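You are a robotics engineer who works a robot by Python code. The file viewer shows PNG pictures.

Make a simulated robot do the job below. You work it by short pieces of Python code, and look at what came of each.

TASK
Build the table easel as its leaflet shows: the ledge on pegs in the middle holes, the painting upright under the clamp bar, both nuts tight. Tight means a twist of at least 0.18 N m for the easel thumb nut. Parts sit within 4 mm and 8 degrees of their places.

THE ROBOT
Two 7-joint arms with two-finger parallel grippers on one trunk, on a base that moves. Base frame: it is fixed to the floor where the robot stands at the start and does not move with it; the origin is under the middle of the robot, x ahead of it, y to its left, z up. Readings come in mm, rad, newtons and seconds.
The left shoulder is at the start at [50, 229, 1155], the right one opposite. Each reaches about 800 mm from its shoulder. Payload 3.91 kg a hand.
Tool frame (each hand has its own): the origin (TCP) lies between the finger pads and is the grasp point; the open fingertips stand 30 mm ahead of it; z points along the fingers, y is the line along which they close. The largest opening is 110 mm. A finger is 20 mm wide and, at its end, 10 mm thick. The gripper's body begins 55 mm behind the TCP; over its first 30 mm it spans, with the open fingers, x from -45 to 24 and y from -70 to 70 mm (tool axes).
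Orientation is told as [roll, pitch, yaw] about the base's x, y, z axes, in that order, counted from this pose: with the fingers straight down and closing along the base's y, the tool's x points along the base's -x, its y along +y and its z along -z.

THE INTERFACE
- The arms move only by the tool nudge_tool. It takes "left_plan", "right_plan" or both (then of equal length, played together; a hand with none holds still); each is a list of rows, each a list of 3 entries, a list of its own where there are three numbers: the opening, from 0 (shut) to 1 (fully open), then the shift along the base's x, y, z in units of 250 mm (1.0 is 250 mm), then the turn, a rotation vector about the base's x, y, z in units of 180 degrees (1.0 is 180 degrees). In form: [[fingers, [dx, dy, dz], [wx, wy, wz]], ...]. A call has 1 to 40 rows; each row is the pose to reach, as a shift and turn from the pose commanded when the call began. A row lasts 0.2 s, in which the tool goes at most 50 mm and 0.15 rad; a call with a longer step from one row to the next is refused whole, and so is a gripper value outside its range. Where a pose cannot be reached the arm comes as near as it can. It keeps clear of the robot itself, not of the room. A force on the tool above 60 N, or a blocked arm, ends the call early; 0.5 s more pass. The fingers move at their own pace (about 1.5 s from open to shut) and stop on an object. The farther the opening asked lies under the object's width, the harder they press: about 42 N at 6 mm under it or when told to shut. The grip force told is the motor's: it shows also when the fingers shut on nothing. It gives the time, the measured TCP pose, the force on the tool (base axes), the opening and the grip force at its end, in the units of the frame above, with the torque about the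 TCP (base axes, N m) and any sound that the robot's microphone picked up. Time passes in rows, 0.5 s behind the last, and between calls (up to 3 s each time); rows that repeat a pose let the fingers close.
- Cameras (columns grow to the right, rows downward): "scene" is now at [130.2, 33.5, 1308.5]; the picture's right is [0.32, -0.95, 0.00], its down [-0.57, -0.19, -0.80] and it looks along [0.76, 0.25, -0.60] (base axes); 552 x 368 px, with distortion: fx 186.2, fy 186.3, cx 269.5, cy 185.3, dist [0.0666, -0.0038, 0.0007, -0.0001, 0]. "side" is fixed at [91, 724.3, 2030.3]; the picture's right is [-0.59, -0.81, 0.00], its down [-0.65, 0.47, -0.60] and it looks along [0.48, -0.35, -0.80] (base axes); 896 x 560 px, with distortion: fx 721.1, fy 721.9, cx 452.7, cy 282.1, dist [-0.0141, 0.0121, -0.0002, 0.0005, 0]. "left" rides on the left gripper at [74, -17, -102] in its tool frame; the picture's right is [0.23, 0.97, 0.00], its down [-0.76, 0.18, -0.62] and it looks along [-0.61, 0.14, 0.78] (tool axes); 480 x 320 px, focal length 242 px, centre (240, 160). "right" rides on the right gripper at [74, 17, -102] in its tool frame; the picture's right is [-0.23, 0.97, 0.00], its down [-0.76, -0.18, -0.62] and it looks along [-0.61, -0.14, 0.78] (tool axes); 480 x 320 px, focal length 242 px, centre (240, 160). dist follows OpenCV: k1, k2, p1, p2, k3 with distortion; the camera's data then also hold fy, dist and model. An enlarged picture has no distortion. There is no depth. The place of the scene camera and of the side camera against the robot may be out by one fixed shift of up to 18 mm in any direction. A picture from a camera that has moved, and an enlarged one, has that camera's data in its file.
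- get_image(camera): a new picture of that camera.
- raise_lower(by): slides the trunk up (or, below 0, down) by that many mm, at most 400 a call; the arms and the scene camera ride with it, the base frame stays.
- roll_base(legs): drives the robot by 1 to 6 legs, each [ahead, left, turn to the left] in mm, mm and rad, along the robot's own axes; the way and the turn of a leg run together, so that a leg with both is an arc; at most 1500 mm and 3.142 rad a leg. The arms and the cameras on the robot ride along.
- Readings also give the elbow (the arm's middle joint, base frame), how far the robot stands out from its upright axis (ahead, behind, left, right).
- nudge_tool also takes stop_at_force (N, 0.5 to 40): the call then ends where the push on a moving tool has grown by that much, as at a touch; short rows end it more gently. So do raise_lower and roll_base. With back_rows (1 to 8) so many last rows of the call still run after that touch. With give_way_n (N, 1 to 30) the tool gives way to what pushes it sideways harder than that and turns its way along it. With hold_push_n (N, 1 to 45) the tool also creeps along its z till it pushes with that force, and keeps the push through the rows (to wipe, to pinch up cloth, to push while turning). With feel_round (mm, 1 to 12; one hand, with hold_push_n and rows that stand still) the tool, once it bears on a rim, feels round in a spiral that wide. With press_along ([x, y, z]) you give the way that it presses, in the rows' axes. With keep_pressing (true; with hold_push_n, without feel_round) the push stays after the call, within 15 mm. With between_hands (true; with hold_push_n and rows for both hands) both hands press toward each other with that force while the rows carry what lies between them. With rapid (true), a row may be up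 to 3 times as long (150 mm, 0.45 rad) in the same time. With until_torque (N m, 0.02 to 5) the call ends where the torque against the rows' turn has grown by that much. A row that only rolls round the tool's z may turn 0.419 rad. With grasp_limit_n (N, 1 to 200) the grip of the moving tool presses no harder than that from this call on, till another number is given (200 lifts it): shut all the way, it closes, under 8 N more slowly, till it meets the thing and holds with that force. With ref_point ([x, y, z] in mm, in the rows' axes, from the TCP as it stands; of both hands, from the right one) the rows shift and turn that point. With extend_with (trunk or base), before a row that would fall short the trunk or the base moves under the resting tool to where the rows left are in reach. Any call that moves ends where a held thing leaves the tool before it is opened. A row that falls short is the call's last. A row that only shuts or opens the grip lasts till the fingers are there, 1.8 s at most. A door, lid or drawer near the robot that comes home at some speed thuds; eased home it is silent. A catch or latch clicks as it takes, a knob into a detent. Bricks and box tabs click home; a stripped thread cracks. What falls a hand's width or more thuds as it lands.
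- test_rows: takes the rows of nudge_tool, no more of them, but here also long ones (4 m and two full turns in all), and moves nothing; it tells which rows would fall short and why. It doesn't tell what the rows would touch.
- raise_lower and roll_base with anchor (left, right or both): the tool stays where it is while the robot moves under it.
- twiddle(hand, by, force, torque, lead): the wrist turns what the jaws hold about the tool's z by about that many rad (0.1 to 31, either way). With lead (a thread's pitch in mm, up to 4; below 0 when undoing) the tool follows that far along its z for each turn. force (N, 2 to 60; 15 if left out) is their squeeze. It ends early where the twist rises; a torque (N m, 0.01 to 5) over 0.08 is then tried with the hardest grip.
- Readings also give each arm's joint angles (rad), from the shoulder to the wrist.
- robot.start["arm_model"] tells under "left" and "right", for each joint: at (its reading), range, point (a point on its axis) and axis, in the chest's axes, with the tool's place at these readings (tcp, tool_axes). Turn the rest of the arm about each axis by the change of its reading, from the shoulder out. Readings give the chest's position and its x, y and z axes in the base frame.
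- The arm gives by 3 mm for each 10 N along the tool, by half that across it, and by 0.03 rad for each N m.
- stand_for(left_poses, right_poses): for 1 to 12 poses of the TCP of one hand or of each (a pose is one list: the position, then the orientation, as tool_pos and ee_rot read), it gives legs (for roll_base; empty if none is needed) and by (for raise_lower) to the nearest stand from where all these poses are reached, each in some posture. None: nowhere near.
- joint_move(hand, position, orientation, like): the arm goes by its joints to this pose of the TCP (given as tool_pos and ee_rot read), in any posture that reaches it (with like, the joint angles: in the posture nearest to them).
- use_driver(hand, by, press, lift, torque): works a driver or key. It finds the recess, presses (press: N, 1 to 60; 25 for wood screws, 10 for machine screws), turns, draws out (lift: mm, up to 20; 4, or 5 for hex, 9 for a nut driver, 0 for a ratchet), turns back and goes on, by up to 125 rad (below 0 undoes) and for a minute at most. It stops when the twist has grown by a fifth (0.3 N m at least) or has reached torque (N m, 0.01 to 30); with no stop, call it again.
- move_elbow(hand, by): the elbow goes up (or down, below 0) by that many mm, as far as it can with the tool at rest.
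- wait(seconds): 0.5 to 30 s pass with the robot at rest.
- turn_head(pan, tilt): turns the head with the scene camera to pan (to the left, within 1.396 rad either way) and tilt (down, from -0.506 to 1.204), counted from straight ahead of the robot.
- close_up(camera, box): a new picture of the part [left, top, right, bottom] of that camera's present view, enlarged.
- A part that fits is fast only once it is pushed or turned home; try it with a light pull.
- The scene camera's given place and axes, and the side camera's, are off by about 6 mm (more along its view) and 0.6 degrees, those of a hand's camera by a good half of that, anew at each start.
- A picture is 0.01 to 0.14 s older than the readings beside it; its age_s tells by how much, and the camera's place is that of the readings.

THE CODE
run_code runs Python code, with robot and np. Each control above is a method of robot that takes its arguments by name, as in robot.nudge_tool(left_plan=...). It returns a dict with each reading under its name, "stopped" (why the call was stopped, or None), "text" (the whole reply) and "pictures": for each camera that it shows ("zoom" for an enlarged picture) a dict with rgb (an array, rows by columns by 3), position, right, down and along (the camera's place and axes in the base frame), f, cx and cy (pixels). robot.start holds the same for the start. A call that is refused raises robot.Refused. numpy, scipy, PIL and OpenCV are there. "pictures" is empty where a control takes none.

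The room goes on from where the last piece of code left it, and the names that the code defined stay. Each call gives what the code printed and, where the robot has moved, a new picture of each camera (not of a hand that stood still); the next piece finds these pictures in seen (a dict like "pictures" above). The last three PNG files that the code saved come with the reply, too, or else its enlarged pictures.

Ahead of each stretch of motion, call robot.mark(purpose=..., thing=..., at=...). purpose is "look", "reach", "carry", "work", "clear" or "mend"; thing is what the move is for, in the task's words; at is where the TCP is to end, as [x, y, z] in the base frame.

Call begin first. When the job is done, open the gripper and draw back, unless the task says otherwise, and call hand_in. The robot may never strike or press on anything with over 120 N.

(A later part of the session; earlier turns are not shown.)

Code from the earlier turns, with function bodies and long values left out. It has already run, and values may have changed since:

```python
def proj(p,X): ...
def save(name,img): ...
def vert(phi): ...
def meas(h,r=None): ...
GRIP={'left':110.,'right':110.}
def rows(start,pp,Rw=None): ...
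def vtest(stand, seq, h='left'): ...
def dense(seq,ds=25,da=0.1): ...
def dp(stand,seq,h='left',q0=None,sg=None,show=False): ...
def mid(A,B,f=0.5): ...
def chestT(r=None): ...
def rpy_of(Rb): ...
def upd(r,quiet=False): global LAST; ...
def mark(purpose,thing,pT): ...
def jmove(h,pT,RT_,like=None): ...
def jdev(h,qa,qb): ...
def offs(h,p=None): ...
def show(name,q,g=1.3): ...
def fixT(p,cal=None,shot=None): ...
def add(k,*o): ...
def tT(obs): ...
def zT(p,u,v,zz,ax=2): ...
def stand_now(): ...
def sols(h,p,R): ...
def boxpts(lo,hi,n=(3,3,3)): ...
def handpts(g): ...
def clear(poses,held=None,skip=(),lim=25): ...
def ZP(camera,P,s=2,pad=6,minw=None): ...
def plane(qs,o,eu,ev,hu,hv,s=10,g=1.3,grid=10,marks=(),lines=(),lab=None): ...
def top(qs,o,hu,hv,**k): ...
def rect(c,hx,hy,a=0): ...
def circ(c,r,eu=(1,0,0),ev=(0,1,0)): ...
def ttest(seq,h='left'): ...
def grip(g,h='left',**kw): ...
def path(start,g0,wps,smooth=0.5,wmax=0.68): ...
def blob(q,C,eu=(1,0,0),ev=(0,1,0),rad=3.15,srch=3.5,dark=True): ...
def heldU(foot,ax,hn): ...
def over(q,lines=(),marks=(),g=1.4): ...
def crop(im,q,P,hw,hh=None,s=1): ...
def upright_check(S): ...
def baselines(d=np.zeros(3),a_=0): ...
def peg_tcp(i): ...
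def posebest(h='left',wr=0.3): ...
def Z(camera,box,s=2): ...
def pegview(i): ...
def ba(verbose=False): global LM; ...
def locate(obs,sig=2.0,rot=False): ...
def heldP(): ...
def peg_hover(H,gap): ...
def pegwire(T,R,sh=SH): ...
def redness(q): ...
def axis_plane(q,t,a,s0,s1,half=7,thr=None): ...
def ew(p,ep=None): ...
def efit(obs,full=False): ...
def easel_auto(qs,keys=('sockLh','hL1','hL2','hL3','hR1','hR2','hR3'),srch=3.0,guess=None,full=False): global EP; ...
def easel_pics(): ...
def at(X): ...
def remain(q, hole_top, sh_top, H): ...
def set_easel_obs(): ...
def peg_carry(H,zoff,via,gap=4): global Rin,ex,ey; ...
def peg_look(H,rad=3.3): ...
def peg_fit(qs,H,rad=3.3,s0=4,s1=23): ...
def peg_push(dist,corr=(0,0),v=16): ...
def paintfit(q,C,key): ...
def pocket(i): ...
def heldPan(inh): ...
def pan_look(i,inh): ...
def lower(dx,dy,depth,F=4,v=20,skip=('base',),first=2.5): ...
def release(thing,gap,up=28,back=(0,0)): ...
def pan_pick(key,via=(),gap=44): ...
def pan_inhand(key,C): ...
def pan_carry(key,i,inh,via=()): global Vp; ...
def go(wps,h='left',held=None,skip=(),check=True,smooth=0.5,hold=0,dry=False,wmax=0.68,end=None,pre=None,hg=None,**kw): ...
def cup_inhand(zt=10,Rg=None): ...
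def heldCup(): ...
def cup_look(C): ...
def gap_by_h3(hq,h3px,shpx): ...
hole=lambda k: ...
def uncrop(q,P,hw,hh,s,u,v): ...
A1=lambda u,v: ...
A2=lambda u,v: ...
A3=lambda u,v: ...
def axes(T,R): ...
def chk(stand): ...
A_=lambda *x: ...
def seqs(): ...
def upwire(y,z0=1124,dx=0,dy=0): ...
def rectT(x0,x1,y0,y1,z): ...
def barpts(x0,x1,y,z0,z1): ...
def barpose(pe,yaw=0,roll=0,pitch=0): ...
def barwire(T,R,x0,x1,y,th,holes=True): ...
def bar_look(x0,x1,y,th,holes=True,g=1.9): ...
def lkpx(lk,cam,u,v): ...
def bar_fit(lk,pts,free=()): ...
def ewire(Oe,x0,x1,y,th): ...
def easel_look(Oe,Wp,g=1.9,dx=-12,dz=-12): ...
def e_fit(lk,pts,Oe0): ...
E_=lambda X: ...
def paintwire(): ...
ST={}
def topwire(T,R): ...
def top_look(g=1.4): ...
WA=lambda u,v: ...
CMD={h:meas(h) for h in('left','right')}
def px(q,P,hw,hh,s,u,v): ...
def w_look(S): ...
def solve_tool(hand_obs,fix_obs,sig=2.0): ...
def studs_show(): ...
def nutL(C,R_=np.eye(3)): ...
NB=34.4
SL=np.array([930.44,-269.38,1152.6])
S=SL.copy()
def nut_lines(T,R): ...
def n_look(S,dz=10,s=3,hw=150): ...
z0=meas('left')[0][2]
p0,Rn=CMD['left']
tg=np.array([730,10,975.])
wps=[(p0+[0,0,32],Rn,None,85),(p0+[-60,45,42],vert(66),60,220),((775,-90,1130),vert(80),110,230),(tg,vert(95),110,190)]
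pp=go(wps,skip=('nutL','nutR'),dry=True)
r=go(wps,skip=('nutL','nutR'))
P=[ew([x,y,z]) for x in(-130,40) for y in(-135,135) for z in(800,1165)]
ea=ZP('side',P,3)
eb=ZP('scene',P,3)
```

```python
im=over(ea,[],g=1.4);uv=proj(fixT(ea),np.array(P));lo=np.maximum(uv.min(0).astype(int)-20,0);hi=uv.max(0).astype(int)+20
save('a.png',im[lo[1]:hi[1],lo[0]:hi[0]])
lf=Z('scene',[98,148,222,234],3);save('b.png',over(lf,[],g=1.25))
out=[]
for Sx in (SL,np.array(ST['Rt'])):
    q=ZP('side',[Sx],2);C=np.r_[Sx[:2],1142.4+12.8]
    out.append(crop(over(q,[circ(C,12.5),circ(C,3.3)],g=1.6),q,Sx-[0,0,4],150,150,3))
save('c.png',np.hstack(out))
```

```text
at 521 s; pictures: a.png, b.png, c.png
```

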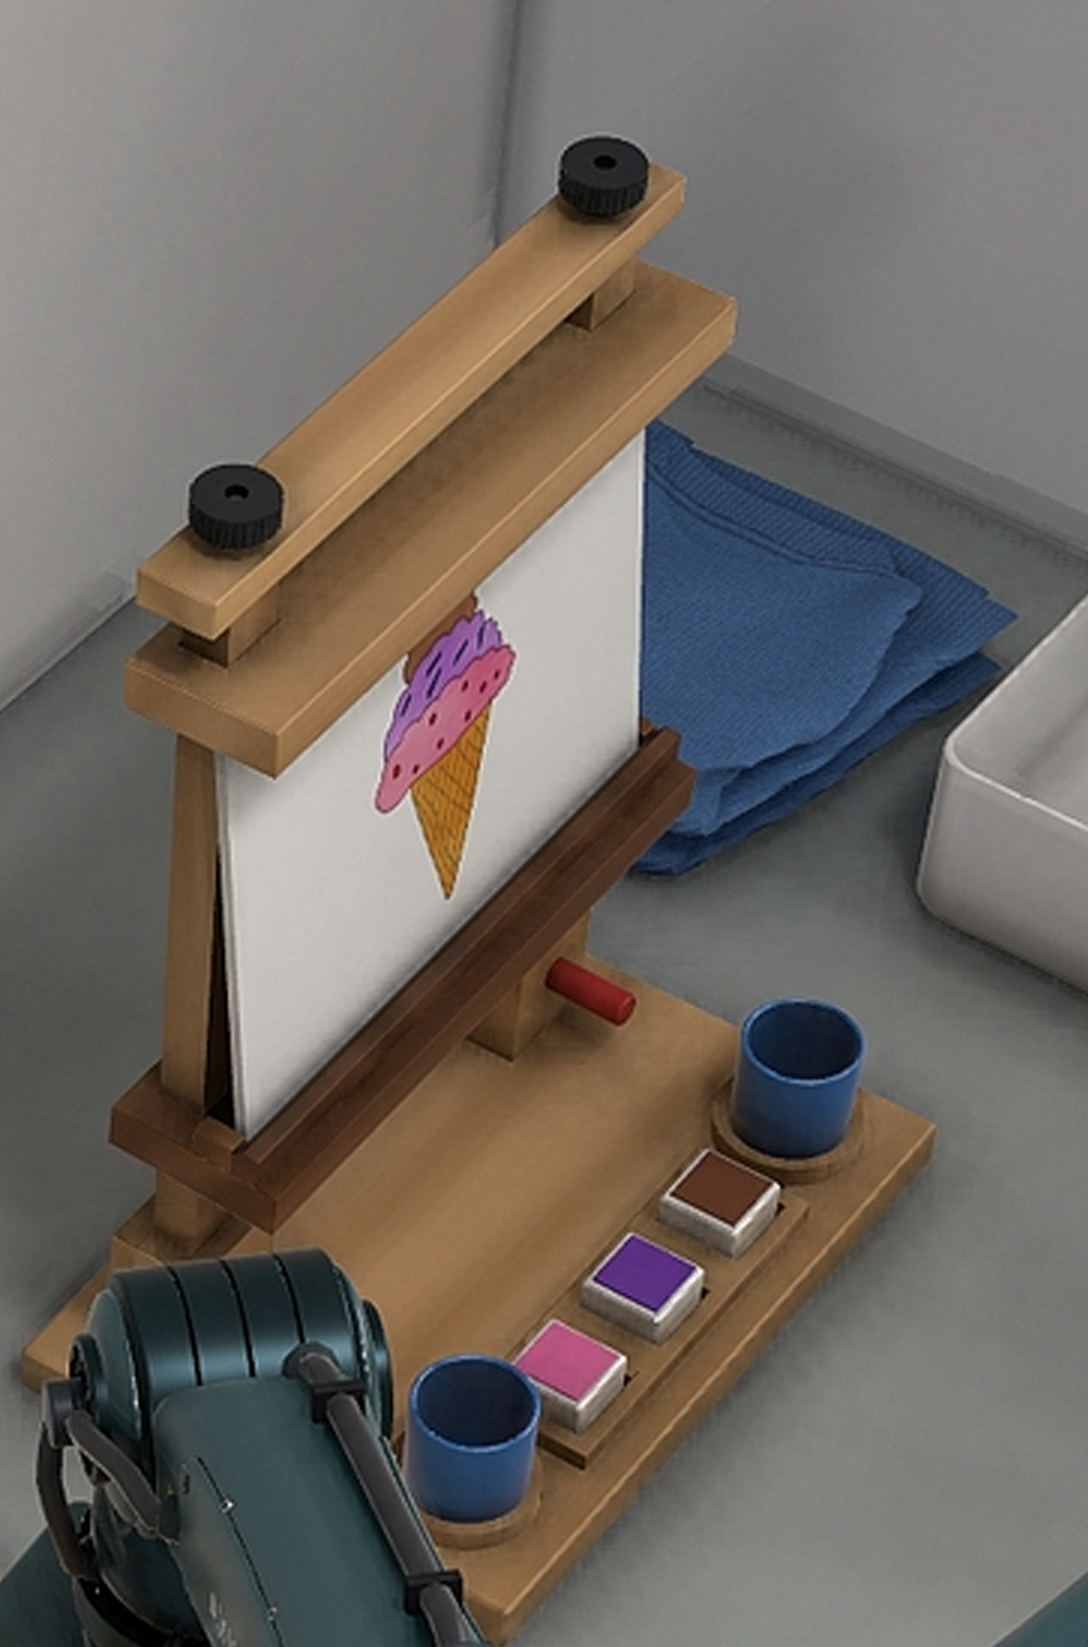

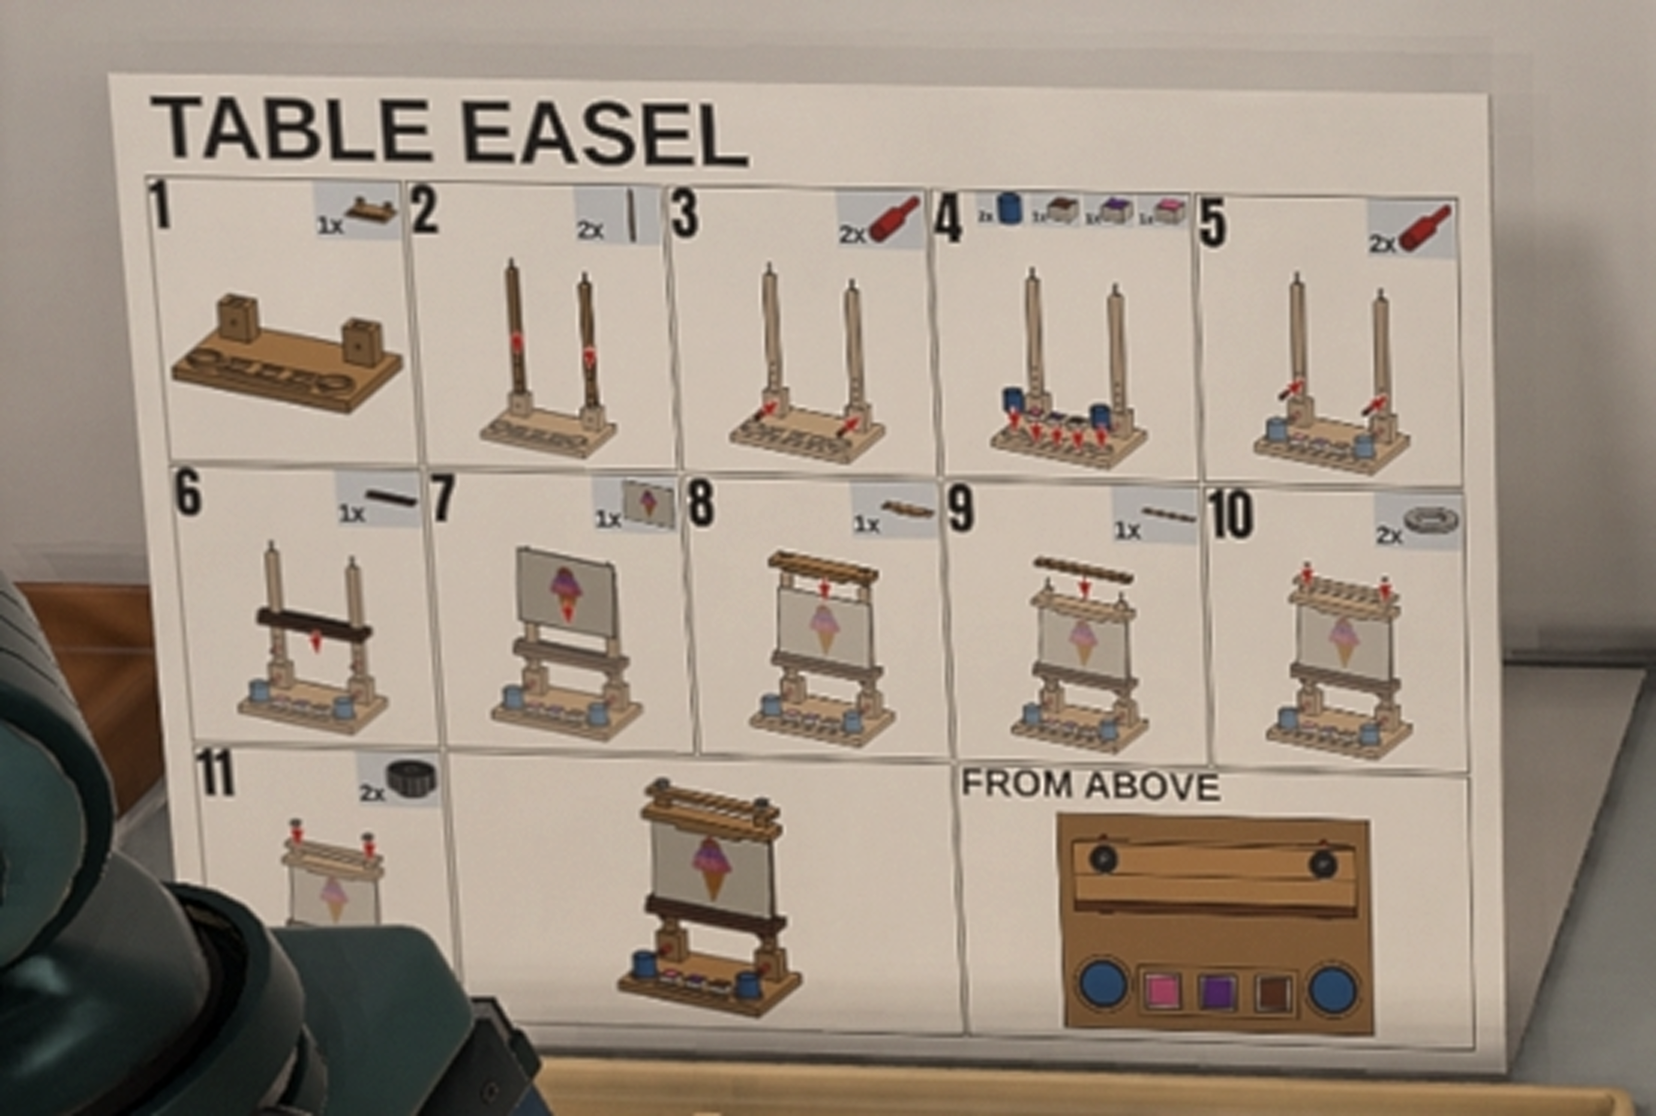

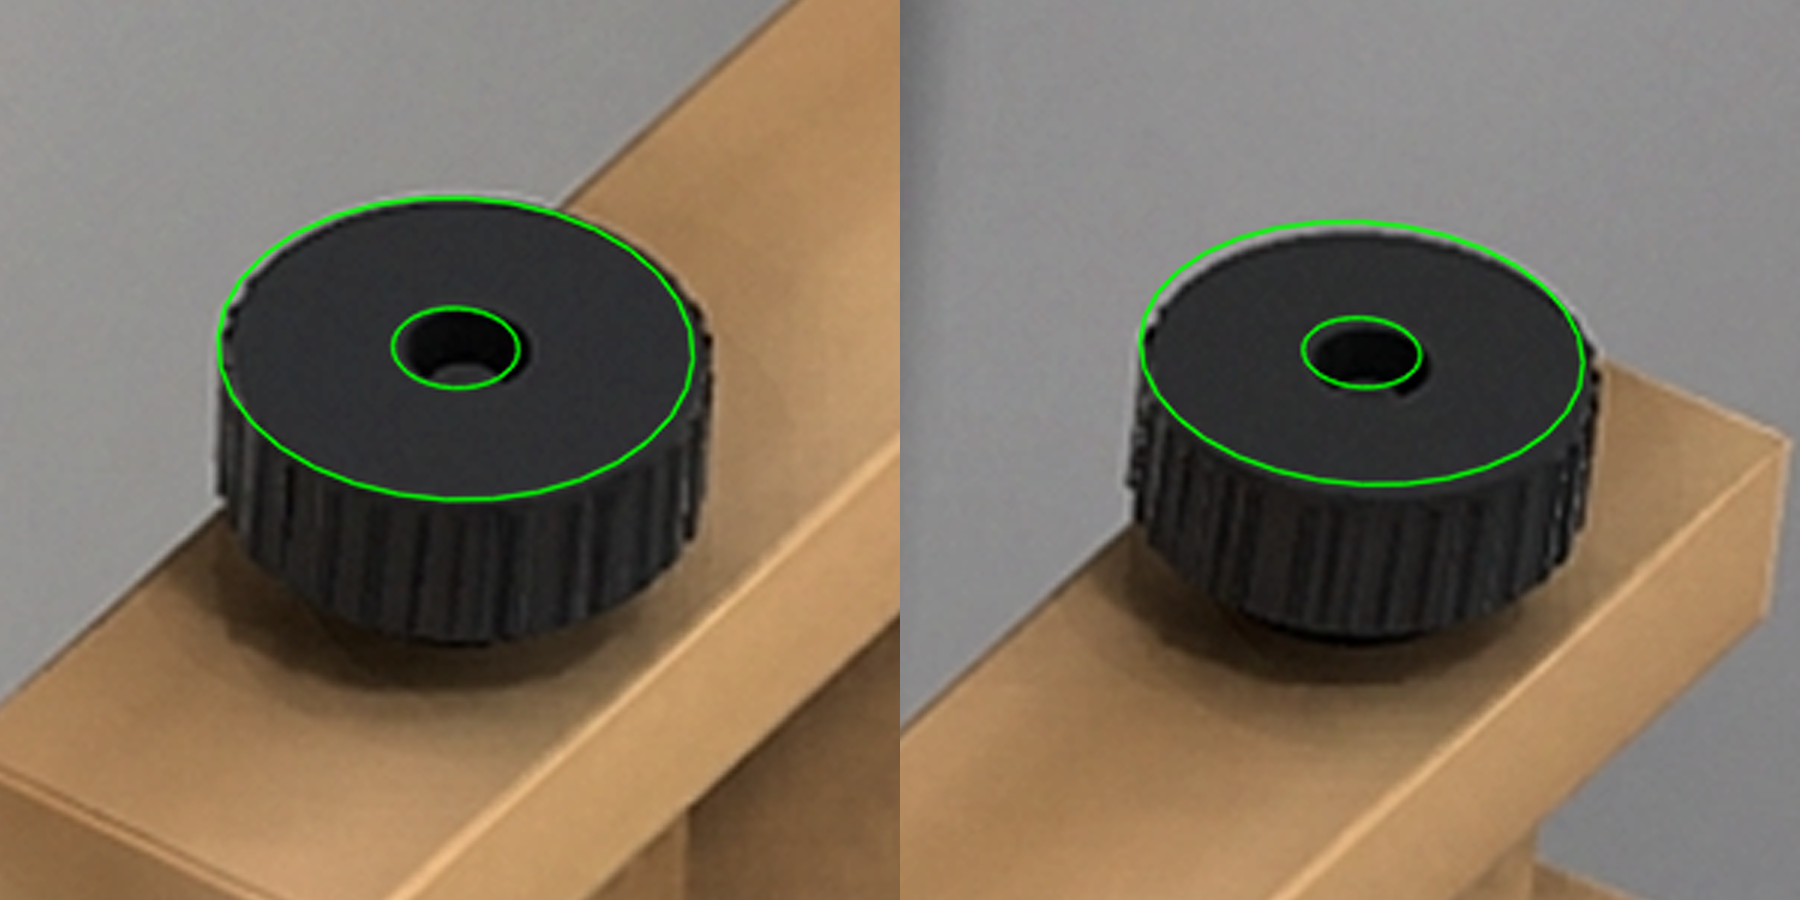

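Request:
hand_in()

```text
Handed in.
```

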